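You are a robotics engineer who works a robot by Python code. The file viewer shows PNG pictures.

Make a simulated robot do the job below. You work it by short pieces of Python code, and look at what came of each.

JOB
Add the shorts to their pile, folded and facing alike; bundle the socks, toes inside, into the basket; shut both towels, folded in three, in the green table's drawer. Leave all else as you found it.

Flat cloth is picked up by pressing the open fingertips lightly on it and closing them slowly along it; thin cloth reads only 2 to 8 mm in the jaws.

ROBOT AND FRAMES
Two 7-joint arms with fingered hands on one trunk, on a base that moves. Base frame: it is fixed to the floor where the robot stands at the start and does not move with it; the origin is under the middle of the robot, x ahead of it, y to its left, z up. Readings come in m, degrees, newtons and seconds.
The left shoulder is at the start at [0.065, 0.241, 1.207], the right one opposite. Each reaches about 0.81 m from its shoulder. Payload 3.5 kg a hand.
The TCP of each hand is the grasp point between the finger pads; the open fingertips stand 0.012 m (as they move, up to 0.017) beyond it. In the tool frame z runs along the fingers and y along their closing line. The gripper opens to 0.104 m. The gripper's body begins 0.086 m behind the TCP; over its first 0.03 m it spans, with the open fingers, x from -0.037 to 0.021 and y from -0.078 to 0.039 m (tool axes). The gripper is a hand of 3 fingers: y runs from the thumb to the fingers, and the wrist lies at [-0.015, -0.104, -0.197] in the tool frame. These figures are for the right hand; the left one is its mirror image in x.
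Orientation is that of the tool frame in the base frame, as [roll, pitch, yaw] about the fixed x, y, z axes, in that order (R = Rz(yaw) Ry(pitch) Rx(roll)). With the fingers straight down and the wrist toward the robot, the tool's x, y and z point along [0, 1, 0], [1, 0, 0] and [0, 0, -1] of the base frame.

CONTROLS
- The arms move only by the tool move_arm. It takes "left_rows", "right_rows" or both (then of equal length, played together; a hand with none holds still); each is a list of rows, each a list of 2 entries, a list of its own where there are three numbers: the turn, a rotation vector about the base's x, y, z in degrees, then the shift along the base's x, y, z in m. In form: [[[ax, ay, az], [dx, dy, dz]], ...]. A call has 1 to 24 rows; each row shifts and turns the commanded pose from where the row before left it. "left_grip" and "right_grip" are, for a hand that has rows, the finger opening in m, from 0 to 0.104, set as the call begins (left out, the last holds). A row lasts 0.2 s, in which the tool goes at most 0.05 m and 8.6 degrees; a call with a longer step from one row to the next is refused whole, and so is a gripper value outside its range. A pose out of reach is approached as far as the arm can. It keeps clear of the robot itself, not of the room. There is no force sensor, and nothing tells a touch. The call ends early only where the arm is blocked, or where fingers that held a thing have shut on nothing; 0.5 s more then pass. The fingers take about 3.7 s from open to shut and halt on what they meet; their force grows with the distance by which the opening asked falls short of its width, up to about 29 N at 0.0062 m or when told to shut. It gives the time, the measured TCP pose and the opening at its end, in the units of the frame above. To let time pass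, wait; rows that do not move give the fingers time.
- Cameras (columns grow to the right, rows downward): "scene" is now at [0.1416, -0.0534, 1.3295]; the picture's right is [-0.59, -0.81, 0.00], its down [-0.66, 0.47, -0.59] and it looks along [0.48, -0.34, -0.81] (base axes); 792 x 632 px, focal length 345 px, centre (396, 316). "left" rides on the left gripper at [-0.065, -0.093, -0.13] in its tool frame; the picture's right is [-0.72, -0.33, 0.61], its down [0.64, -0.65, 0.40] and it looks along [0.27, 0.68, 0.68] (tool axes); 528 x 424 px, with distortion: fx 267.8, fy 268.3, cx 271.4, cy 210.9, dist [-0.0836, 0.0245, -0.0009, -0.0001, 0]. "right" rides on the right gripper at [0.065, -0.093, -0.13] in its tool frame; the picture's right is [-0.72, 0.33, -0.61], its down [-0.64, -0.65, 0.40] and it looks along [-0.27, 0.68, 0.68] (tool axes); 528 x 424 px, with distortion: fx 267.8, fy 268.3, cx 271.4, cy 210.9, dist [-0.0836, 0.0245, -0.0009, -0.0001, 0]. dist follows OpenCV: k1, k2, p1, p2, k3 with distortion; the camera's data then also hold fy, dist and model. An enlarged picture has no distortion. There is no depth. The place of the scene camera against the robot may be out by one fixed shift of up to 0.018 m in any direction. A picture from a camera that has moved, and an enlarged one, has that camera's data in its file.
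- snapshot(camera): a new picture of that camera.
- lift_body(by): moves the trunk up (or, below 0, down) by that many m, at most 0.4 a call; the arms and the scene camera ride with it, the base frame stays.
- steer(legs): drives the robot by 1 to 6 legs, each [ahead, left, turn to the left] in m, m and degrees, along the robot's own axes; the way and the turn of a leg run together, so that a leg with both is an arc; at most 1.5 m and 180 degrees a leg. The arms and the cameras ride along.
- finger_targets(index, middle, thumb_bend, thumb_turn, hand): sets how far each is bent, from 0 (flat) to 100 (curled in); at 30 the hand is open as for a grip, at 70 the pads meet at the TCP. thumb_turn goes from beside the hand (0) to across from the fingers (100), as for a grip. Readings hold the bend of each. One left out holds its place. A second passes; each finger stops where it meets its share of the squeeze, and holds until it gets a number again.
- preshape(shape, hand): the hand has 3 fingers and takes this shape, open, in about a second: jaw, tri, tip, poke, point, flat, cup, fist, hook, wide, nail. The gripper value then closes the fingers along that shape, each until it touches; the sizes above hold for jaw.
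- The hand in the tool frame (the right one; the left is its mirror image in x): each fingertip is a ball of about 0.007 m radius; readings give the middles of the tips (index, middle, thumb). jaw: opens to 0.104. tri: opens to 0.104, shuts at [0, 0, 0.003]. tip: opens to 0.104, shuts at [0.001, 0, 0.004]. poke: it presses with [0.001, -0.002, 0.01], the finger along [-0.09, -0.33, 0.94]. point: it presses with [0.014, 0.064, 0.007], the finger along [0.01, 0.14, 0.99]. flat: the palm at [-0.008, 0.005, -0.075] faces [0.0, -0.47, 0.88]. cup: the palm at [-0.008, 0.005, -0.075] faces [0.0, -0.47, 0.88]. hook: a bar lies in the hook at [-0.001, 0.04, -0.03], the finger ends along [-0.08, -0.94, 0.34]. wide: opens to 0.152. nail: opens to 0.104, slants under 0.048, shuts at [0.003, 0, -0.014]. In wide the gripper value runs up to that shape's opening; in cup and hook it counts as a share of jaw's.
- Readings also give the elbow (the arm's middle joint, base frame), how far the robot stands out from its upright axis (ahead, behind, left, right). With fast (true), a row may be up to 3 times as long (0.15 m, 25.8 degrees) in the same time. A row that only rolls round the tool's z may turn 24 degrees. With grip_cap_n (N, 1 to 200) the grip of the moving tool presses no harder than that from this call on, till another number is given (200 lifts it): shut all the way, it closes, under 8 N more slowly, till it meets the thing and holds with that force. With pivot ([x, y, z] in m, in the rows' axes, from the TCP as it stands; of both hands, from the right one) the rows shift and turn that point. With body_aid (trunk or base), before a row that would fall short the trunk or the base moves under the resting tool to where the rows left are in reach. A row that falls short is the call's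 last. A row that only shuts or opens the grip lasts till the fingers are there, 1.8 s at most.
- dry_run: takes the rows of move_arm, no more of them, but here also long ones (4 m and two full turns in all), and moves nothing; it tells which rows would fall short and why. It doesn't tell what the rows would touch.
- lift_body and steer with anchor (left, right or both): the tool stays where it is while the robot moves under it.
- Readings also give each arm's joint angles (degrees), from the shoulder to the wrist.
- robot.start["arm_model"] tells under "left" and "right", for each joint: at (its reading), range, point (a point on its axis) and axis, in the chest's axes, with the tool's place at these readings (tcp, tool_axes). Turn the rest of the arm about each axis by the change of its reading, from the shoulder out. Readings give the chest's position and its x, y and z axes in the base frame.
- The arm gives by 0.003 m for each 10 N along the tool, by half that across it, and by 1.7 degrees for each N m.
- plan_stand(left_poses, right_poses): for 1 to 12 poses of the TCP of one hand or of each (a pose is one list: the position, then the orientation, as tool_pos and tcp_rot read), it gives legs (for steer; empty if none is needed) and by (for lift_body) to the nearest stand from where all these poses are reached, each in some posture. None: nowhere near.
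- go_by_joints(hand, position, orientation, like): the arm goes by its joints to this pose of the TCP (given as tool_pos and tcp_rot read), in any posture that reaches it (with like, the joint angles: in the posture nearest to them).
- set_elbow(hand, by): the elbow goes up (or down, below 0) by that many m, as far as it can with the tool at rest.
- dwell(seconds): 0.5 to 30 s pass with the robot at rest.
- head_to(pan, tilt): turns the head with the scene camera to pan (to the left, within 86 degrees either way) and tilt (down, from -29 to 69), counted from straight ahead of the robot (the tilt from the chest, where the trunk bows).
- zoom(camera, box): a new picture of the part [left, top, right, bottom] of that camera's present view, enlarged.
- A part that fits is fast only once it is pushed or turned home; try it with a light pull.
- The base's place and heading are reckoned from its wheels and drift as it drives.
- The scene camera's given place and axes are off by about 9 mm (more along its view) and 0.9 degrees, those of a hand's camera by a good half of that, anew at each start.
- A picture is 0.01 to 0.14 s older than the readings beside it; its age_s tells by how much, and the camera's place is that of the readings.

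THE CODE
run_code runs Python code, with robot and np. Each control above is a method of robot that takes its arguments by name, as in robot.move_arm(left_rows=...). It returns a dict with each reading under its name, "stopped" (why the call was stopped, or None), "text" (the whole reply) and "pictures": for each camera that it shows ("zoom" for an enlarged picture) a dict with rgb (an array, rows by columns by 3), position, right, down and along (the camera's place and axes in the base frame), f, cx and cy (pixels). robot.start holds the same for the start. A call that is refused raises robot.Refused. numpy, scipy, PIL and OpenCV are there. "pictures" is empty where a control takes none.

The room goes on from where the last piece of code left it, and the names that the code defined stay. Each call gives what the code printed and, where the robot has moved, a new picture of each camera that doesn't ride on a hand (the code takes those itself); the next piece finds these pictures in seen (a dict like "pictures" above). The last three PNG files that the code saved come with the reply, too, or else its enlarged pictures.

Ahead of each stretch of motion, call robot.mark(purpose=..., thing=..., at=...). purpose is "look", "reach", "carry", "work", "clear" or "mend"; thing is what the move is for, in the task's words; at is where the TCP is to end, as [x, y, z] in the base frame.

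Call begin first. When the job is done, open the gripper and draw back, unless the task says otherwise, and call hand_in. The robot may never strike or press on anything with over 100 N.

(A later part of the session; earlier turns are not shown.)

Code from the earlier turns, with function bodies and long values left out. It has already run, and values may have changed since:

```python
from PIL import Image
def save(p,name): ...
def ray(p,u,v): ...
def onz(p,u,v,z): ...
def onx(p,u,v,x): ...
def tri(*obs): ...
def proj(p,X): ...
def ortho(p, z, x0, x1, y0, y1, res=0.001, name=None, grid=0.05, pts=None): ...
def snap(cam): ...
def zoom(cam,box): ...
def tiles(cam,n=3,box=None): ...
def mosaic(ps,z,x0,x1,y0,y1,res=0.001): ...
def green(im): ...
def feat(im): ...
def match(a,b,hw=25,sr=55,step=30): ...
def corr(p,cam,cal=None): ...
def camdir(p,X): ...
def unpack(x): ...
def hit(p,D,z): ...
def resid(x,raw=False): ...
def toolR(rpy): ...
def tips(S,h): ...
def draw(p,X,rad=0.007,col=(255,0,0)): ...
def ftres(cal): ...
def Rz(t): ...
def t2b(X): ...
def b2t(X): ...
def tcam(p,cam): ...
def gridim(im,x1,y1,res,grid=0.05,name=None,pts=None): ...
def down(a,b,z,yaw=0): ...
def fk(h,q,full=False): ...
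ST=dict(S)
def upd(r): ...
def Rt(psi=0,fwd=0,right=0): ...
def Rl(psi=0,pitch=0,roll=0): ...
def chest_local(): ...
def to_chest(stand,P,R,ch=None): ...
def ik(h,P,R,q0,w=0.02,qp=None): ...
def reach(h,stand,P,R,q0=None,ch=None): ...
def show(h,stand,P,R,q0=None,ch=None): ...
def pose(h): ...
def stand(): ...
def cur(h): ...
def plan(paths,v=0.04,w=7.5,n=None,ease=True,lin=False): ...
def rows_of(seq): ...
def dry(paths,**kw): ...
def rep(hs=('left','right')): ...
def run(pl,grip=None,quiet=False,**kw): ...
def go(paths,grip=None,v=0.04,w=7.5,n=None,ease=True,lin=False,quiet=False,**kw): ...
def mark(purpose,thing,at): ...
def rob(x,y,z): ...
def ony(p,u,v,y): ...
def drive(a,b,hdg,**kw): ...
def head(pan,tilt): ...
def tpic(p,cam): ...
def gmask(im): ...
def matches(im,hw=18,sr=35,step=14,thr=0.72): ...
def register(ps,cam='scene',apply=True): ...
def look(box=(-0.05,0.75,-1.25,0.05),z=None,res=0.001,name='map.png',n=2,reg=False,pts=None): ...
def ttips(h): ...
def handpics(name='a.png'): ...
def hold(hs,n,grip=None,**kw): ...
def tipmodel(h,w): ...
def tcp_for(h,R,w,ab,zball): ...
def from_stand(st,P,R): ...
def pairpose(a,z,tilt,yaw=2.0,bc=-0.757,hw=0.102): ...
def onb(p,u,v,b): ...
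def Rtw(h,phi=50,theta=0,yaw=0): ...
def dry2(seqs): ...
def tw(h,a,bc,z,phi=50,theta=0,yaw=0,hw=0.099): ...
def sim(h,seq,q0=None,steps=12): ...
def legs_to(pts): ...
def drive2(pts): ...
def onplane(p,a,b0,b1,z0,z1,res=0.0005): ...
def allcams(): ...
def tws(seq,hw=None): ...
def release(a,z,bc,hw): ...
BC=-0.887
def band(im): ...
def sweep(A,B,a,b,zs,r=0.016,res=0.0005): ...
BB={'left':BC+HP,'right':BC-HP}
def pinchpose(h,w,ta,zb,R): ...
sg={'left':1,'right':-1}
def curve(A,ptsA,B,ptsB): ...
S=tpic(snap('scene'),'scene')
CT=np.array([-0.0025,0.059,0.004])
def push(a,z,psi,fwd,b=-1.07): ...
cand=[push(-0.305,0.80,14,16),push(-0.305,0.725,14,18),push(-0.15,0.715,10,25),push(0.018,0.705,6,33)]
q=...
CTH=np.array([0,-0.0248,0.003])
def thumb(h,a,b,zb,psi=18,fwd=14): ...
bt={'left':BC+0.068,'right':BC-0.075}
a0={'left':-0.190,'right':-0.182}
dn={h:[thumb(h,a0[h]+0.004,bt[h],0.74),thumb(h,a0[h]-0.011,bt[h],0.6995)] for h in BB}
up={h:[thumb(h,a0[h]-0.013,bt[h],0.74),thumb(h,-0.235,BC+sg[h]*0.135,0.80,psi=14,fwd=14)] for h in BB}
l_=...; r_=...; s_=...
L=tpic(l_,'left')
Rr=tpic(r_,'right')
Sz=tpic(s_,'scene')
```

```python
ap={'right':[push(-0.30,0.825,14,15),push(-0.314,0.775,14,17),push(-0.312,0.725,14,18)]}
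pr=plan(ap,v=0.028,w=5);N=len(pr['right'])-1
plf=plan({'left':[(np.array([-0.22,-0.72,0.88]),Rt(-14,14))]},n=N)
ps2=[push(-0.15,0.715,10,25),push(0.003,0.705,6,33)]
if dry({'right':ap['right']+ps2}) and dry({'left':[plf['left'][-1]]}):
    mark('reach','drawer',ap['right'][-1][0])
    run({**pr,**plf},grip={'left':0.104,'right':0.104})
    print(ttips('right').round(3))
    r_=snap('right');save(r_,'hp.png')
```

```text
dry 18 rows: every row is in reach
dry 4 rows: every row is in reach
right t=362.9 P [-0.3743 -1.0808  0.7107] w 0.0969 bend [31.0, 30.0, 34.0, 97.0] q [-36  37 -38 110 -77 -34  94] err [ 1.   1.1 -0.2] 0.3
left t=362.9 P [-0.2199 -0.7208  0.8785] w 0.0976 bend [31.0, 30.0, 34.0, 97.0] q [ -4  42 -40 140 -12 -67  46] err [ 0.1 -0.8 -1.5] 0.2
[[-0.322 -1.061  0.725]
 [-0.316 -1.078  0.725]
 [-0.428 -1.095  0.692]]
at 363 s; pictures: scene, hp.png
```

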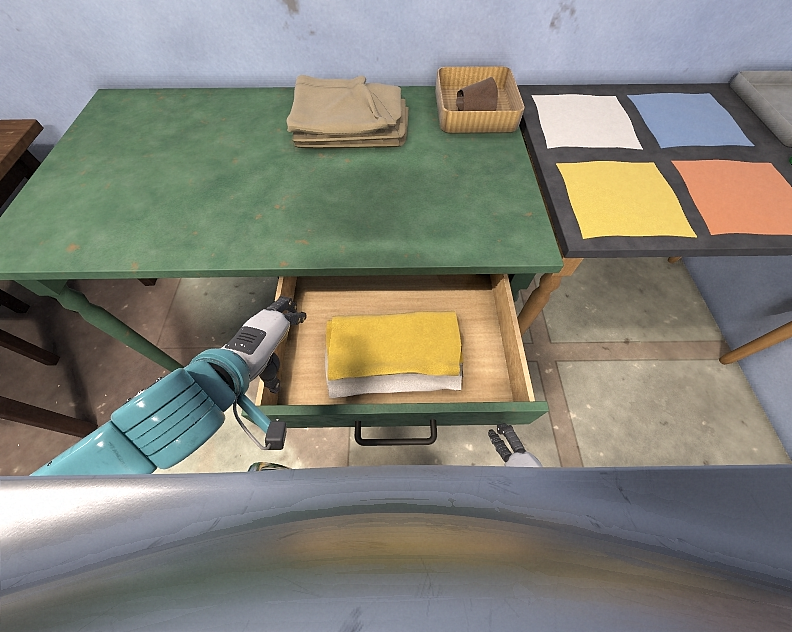

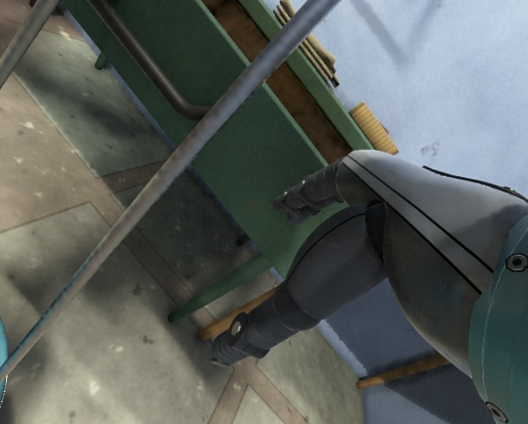

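```python
Rr=tpic(r_,'right');print(Rr['position'].round(3))
for u,v in((322,2),(250,80),(170,175),(90,275),(5,385),(40,5),(5,80)):
    o,d=ray(Rr,u,v);d=d/np.linalg.norm(d);print((u,v),d.round(2),'az %.0f el %.0f'%(np.degrees(np.arctan2(d[1],d[0])),np.degrees(np.arcsin(d[2]))))
l_=snap('left')
z1=zoom('right',[0,0,260,210]);z2=zoom('right',[0,210,260,420])
Image.fromarray(np.hstack([z1['rgb'],z2['rgb'],l_['rgb']]).astype(np.uint8)).save('hp.png')
```

```text
[-0.522 -1.039  0.807]
(322, 2) [0.94 0.32 0.12] az 19 el 7
(250, 80) [ 0.93  0.31 -0.19] az 18 el -11
(170, 175) [ 0.78  0.23 -0.58] az 17 el -36
(90, 275) [ 0.5   0.12 -0.86] az 14 el -59
(5, 385) [ 0.23  0.02 -0.97] az 4 el -77
(40, 5) [ 0.57  0.71 -0.42] az 51 el -25
(5, 80) [ 0.5   0.63 -0.6 ] az 51 el -37
Traceback (most recent call last):
  File "code134", line 6, in <module>
    Image.fromarray(np.hstack([z1['rgb'],z2['rgb'],l_['rgb']]).astype(np.uint8)).save('hp.png')
                    ~~~~~~~~~^^^^^^^^^^^^^^^^^^^^^^^^^^^^^^^^^
ValueError: all the input array dimensions except for the concatenation axis must match exactly, but along dimension 0, the array at index 0 has size 425 and the array at index 2 has size 424
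at 366 s; pictures: 854_zoom.png, 855_zoom.png
```

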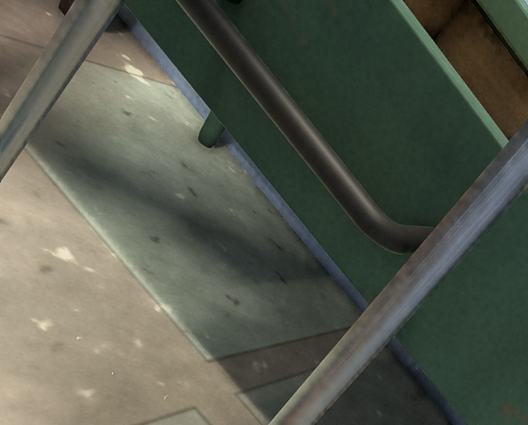

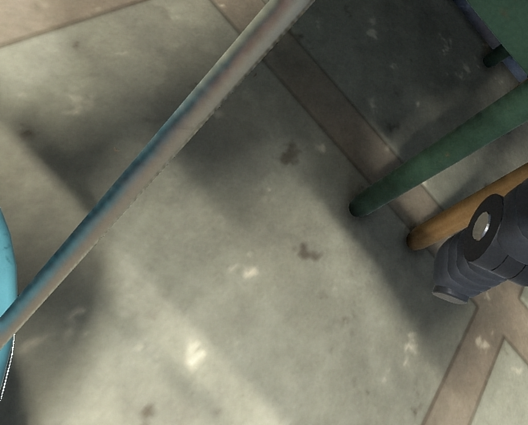

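```python
R1=Rr
p_=push(-0.280,0.724,14,18.5,b=-1.074)
mark('work','drawer',push(0.018,0.705,6,33)[0])
go({'right':[p_]},v=0.012)
r_=snap('right');save(r_,'hp.png');print(ttips('right').round(3))
```

```text
right t=367.5 P [-0.344  -1.0837  0.7099] w 0.0963 bend [31.0, 32.0, 34.0, 97.0] q [-32  37 -37 109 -72 -33  90] err [-0.9  2.1  0.5] 0.3
[[-0.292 -1.064  0.724]
 [-0.289 -1.08   0.724]
 [-0.397 -1.098  0.691]]
at 368 s; pictures: scene, hp.png
```

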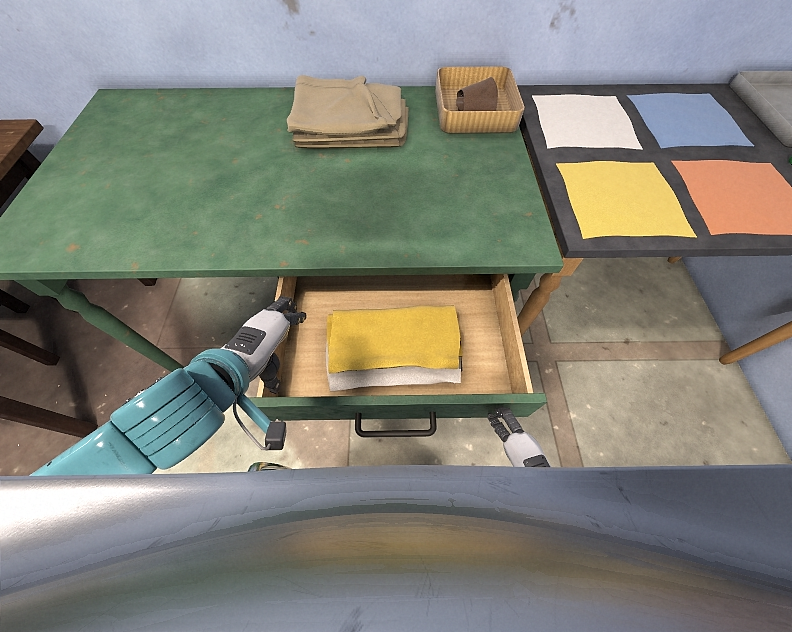

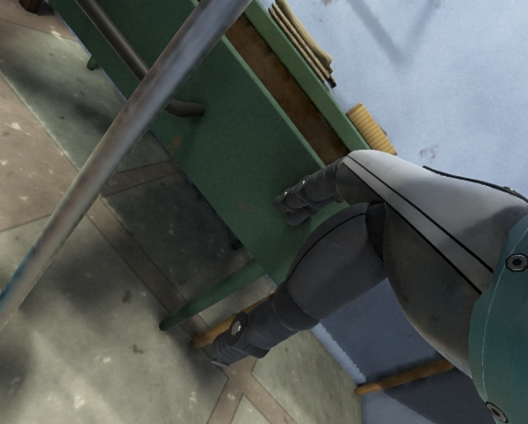

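```python
R2=tpic(r_,'right');print(R1['position'].round(4),R2['position'].round(4))
def planeof(p,pts):
    D=np.array([ray(p,u,v)[1] for u,v in pts]);D/=np.linalg.norm(D,axis=1)[:,None];n=np.linalg.svd(D)[2][-1];return n,n@p['position']
n1,d1=planeof(R1,((322,2),(250,80),(170,175),(90,275),(5,385)));n2,d2=planeof(R2,((225,2),(165,78),(100,165),(50,240),(5,305)))
for z in(0.85,0.8,0.7,0.5,0.3): print(z,np.linalg.solve(np.array([n1,n2,[0,0,1]]),[d1,d2,z]).round(3))
S=tpic(snap('scene'),'scene');print([onz(S,u,v,0.767).round(3) for u,v in((400,395),(400,404))])
for P,R in [p_,push(-0.2,0.72,14,21,b=-1.085),push(-0.1,0.712,10,27,b=-1.08),push(0.0,0.705,6,33,b=-1.075)]: print((P+R@[0.065,-0.093,-0.13]).round(3))
```

```text
[-0.5218 -1.0394  0.8067] [-0.4929 -1.0426  0.8038]
0.85 [-0.432 -1.006  0.85 ]
0.8 [-0.442 -1.013  0.8  ]
0.7 [-0.461 -1.025  0.7  ]
0.5 [-0.499 -1.05   0.5  ]
0.3 [-0.537 -1.075  0.3  ]
[array([-0.26 , -0.897,  0.767]), array([-0.276, -0.897,  0.767])]
[-0.485 -1.045  0.799]
[-0.408 -1.056  0.786]
[-0.312 -1.04   0.758]
[-0.213 -1.024  0.731]
at 370 s; pictures: none, as the robot has not moved
```

```python
pp={'right':[push(-0.2,0.72,14,21,b=-1.083),push(-0.1,0.712,11,27,b=-1.083),push(-0.002,0.705,8,33,b=-1.083)]}
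if dry(pp):
    go(pp,v=0.02,w=4)
    print(ttips('right').round(3))
    r_=snap('right');save(r_,'hp.png')
    save(zoom('scene',[240,230,580,360]),'z.png')
```

```text
dry 9 rows: every row is in reach
right t=375.7 P [-0.0609 -1.0879  0.6778] w 0.0973 bend [31.0, 30.0, 34.0, 97.0] q [ 12  18 -39  61 -97 -23 125] err [-0.4  0.8  1.5] 0.3
[[-0.013 -1.074  0.706]
 [-0.009 -1.09   0.708]
 [-0.108 -1.097  0.645]]
at 376 s; pictures: scene, hp.png, z.png
```

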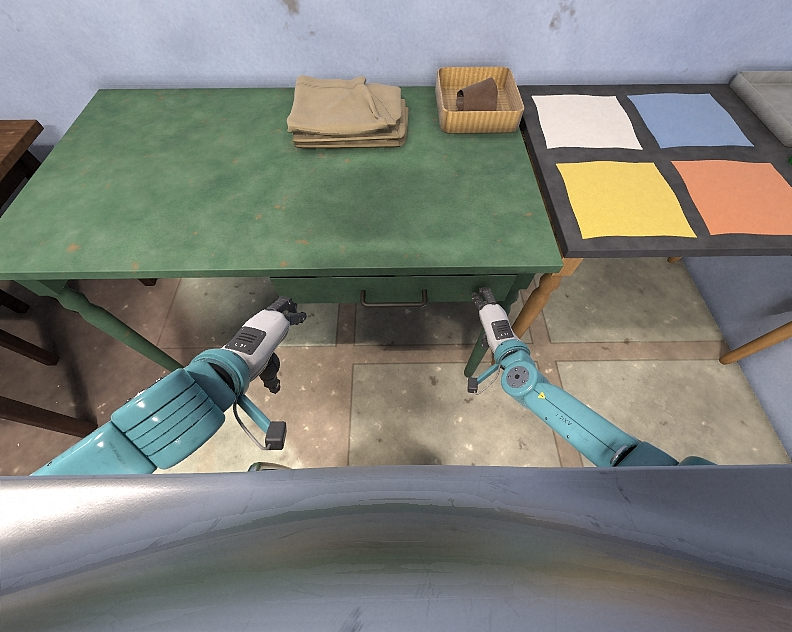

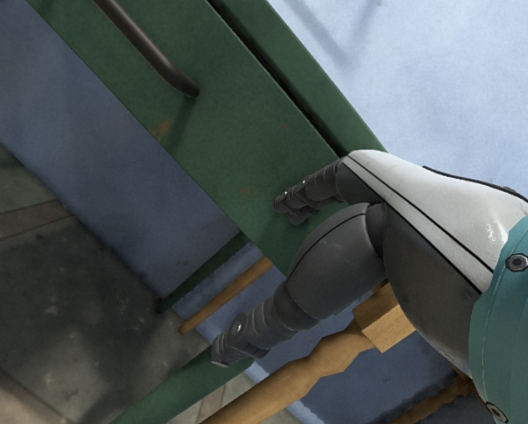

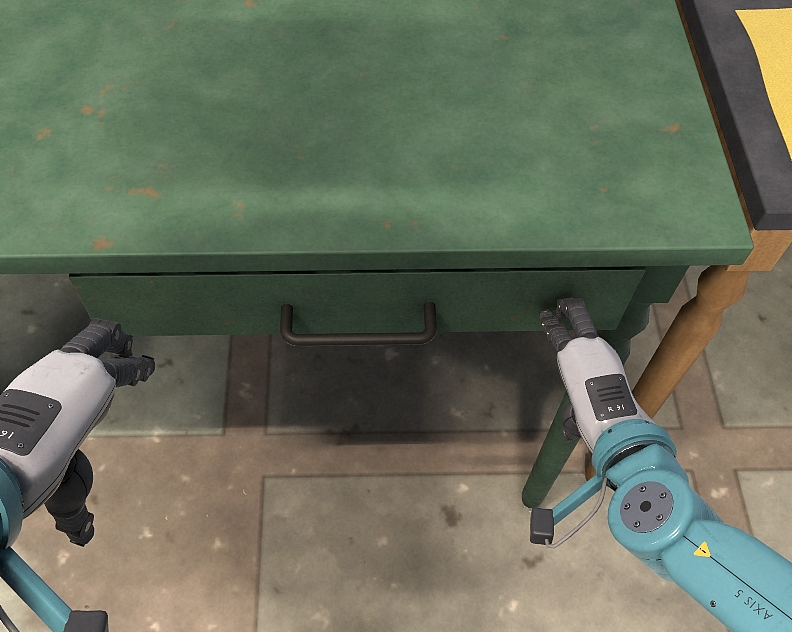

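```python
def handle_a():
    p=zoom('scene',[350,268,440,320]);q=tpic(p,'scene')
    m=mosaic([q],0.7125,-0.07,0.03,-0.92,-0.86,0.0005).astype(float).mean(1)
    s=(m[:,0]-m[:,1]);a=np.arange(0.03,-0.07,-0.0005)[:len(s)]
    return p,a,m
p0,a,m0=handle_a()
go({'right':[push(0.016,0.705,8,33,b=-1.083)]},v=0.004)
print(ttips('right').round(4))
p1,a,m1=handle_a()
Image.fromarray(np.hstack([p0['rgb'],p1['rgb']]).astype(np.uint8)).save('z.png')
for i in range(30,170,5): print('%.4f'%a[i],m0[i].round(0),m1[i].round(0))
```

```text
right t=380.2 P [-0.0435 -1.0876  0.6771] w 0.0969 bend [31.0, 30.0, 34.0, 97.0] q [ 16  18 -41  57 -99 -23 128] err [-1.   1.1  0.8] 0.3
[[ 0.0045 -1.0738  0.7053]
 [ 0.0089 -1.0902  0.7074]
 [-0.0909 -1.0963  0.6443]]
0.0150 [75. 96. 75.] [54. 69. 54.]
0.0125 [75. 96. 75.] [71. 89. 69.]
0.0100 [75. 96. 75.] [77. 97. 75.]
0.0075 [76. 97. 75.] [78. 99. 76.]
0.0050 [74. 94. 73.] [ 81. 102.  79.]
0.0025 [73. 93. 72.] [ 82. 103.  80.]
-0.0000 [73. 92. 71.] [ 81. 102.  79.]
-0.0025 [73. 92. 71.] [ 80. 101.  79.]
-0.0050 [73. 91. 71.] [ 79. 100.  78.]
-0.0075 [74. 93. 72.] [ 79. 101.  79.]
-0.0100 [74. 94. 73.] [ 81. 103.  80.]
-0.0125 [77. 97. 75.] [ 81. 102.  80.]
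-0.0150 [75. 95. 74.] [57. 53. 45.]
-0.0175 [75. 95. 74.] [89. 80. 70.]
-0.0200 [74. 93. 73.] [135. 122. 110.]
-0.0225 [74. 94. 74.] [102.  91.  84.]
-0.0250 [75. 95. 74.] [73. 66. 60.]
-0.0275 [75. 95. 74.] [71. 65. 56.]
-0.0300 [74. 94. 73.] [71. 68. 64.]
-0.0325 [61. 55. 47.] [72. 69. 65.]
-0.0350 [93. 84. 74.] [72. 69. 65.]
-0.0375 [126. 113. 103.] [73. 70. 66.]
-0.0400 [82. 74. 67.] [74. 72. 67.]
-0.0425 [65. 59. 53.] [75. 72. 68.]
-0.0450 [108. 103.  95.] [74. 71. 67.]
-0.0475 [68. 66. 63.] [73. 71. 67.]
-0.0500 [69. 68. 64.] [74. 72. 68.]
-0.0525 [71. 69. 65.] [76. 74. 70.]
at 381 s; pictures: scene, z.png
```

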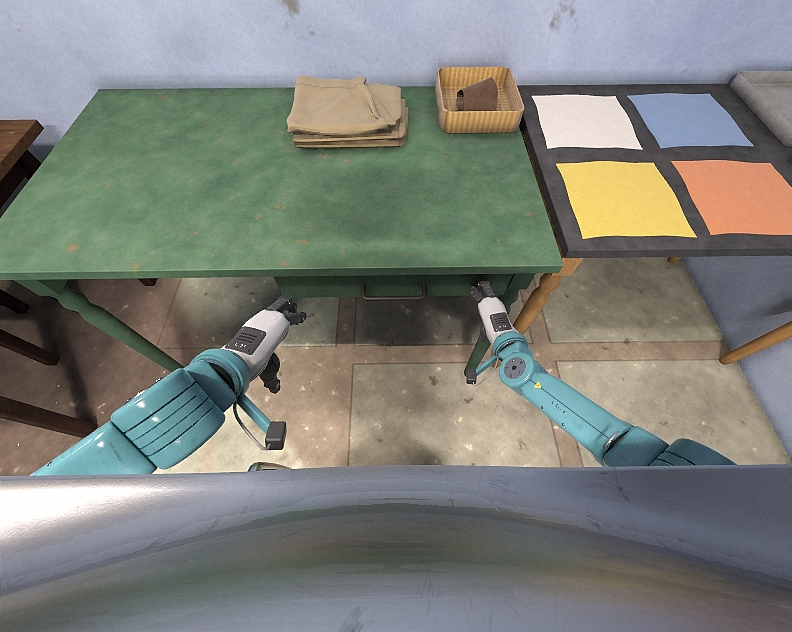

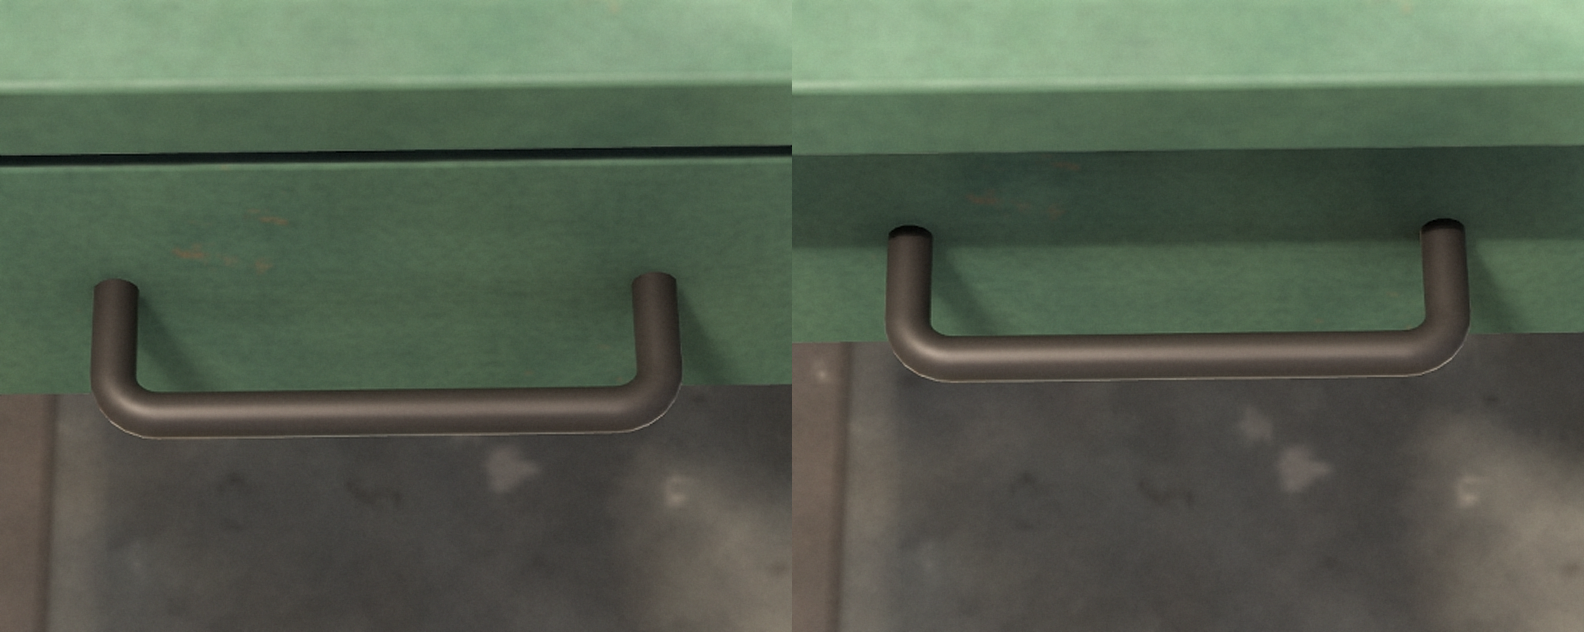

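```python
go({'right':[push(0.022,0.705,8,33,b=-1.083)]},n=3,ease=False)
print(ttips('right').round(4))
p2,a,m2=handle_a()
def pk(m):
    k=(a<0)&(a>-0.045);s=m[:,0].copy();s[~k]=0;i=s.argmax();w=np.clip(s[i-4:i+5]-s[i]*0.8,0,None);return (a[i-4:i+5]*w).sum()/w.sum()
print(pk(m0),pk(m1),pk(m2))
Image.fromarray(np.hstack([p1['rgb'],p2['rgb']]).astype(np.uint8)).save('z.png')
```

```text
right t=383.7 P [-0.0395 -1.0881  0.6786] w 0.0963 bend [31.0, 32.0, 34.0, 97.0] q [  17   18  -42   56 -100  -24  130] err [-3.   0.6  2.3] 0.8
[[ 0.0082 -1.0743  0.7072]
 [ 0.0104 -1.0903  0.7069]
 [-0.0866 -1.0968  0.6454]]
-0.03725240705556133 -0.020390597539543105 -0.019023091852260112
at 384 s; pictures: scene, z.png
```

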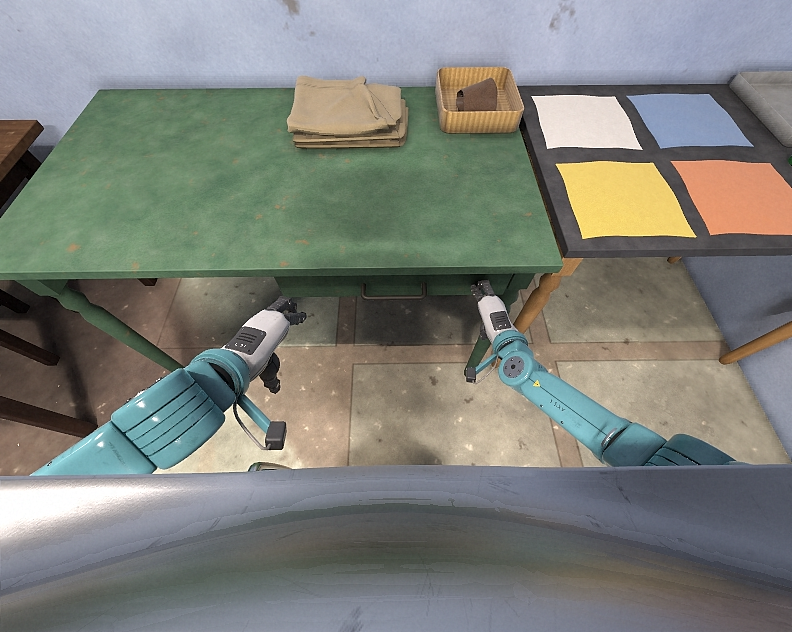

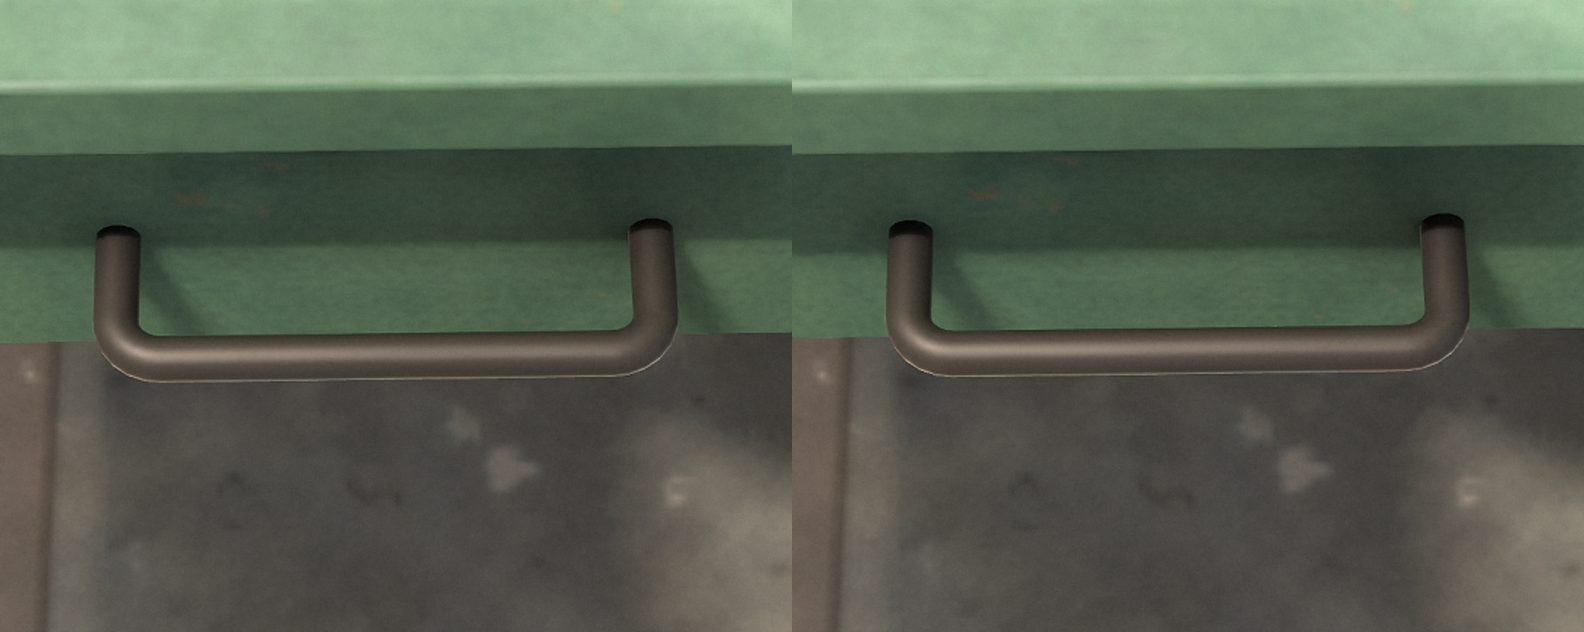

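```python
pp={'right':[push(-0.03,0.712,9,31,b=-1.083),push(-0.15,0.80,14,20,b=-1.075)]}
if dry(pp):
    mark('clear','drawer',pp['right'][-1][0])
    go(pp,v=0.03,w=5)
rep()
p3,a,m3=handle_a();print(pk(m3))
save(zoom('scene',[230,50,590,336]),'z.png')
st=robot.start['pictures']['scene'];save(st,'start.png')
```

```text
dry 7 rows: every row is in reach
right t=388.5 P [-0.2122 -1.0863  0.784 ] w 0.0969 bend [31.0, 30.0, 34.0, 97.0] q [-10  45 -41 119 -33 -42  64] err [0.5 0.6 0. ] 0.1
left t=388.5 P [-0.2201 -0.7207  0.8786] w 0.0976 bend [31.0, 30.0, 34.0, 97.0] q [ -4  42 -40 140 -12 -67  46] err [-0.1 -0.7 -1.4] 0.2
right t=388.5 P [-0.2122 -1.0863  0.784 ] w 0.0969 bend [31.0, 30.0, 34.0, 97.0] q [-10  45 -41 119 -33 -42  64] err [0.5 0.6 0. ] 0.1
-0.0189623556105611
at 389 s; pictures: scene, z.png, start.png
```

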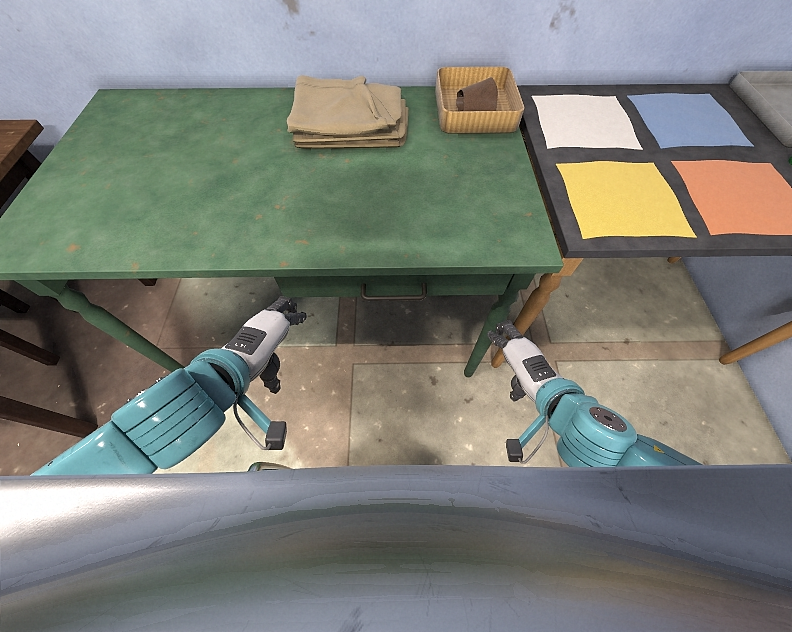

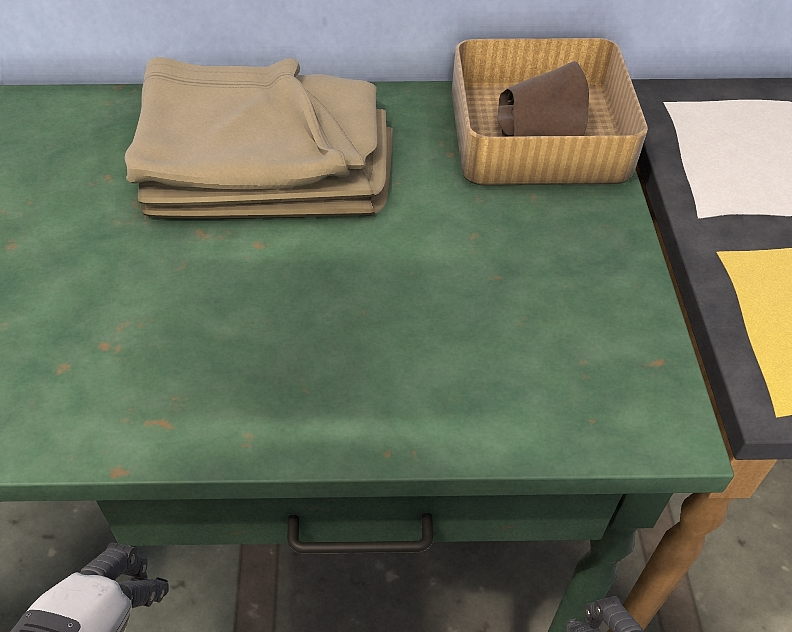

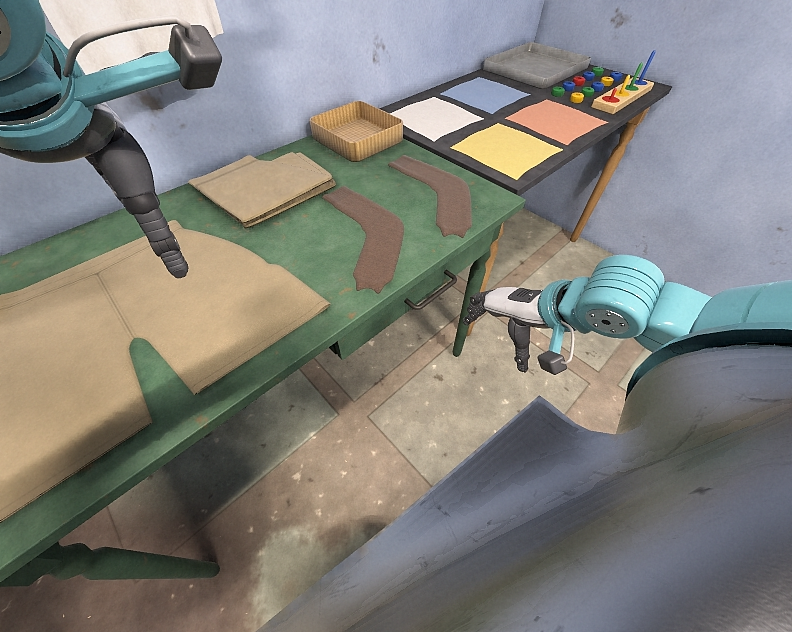

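Request:
hand_in()

```text
Handed in.
```

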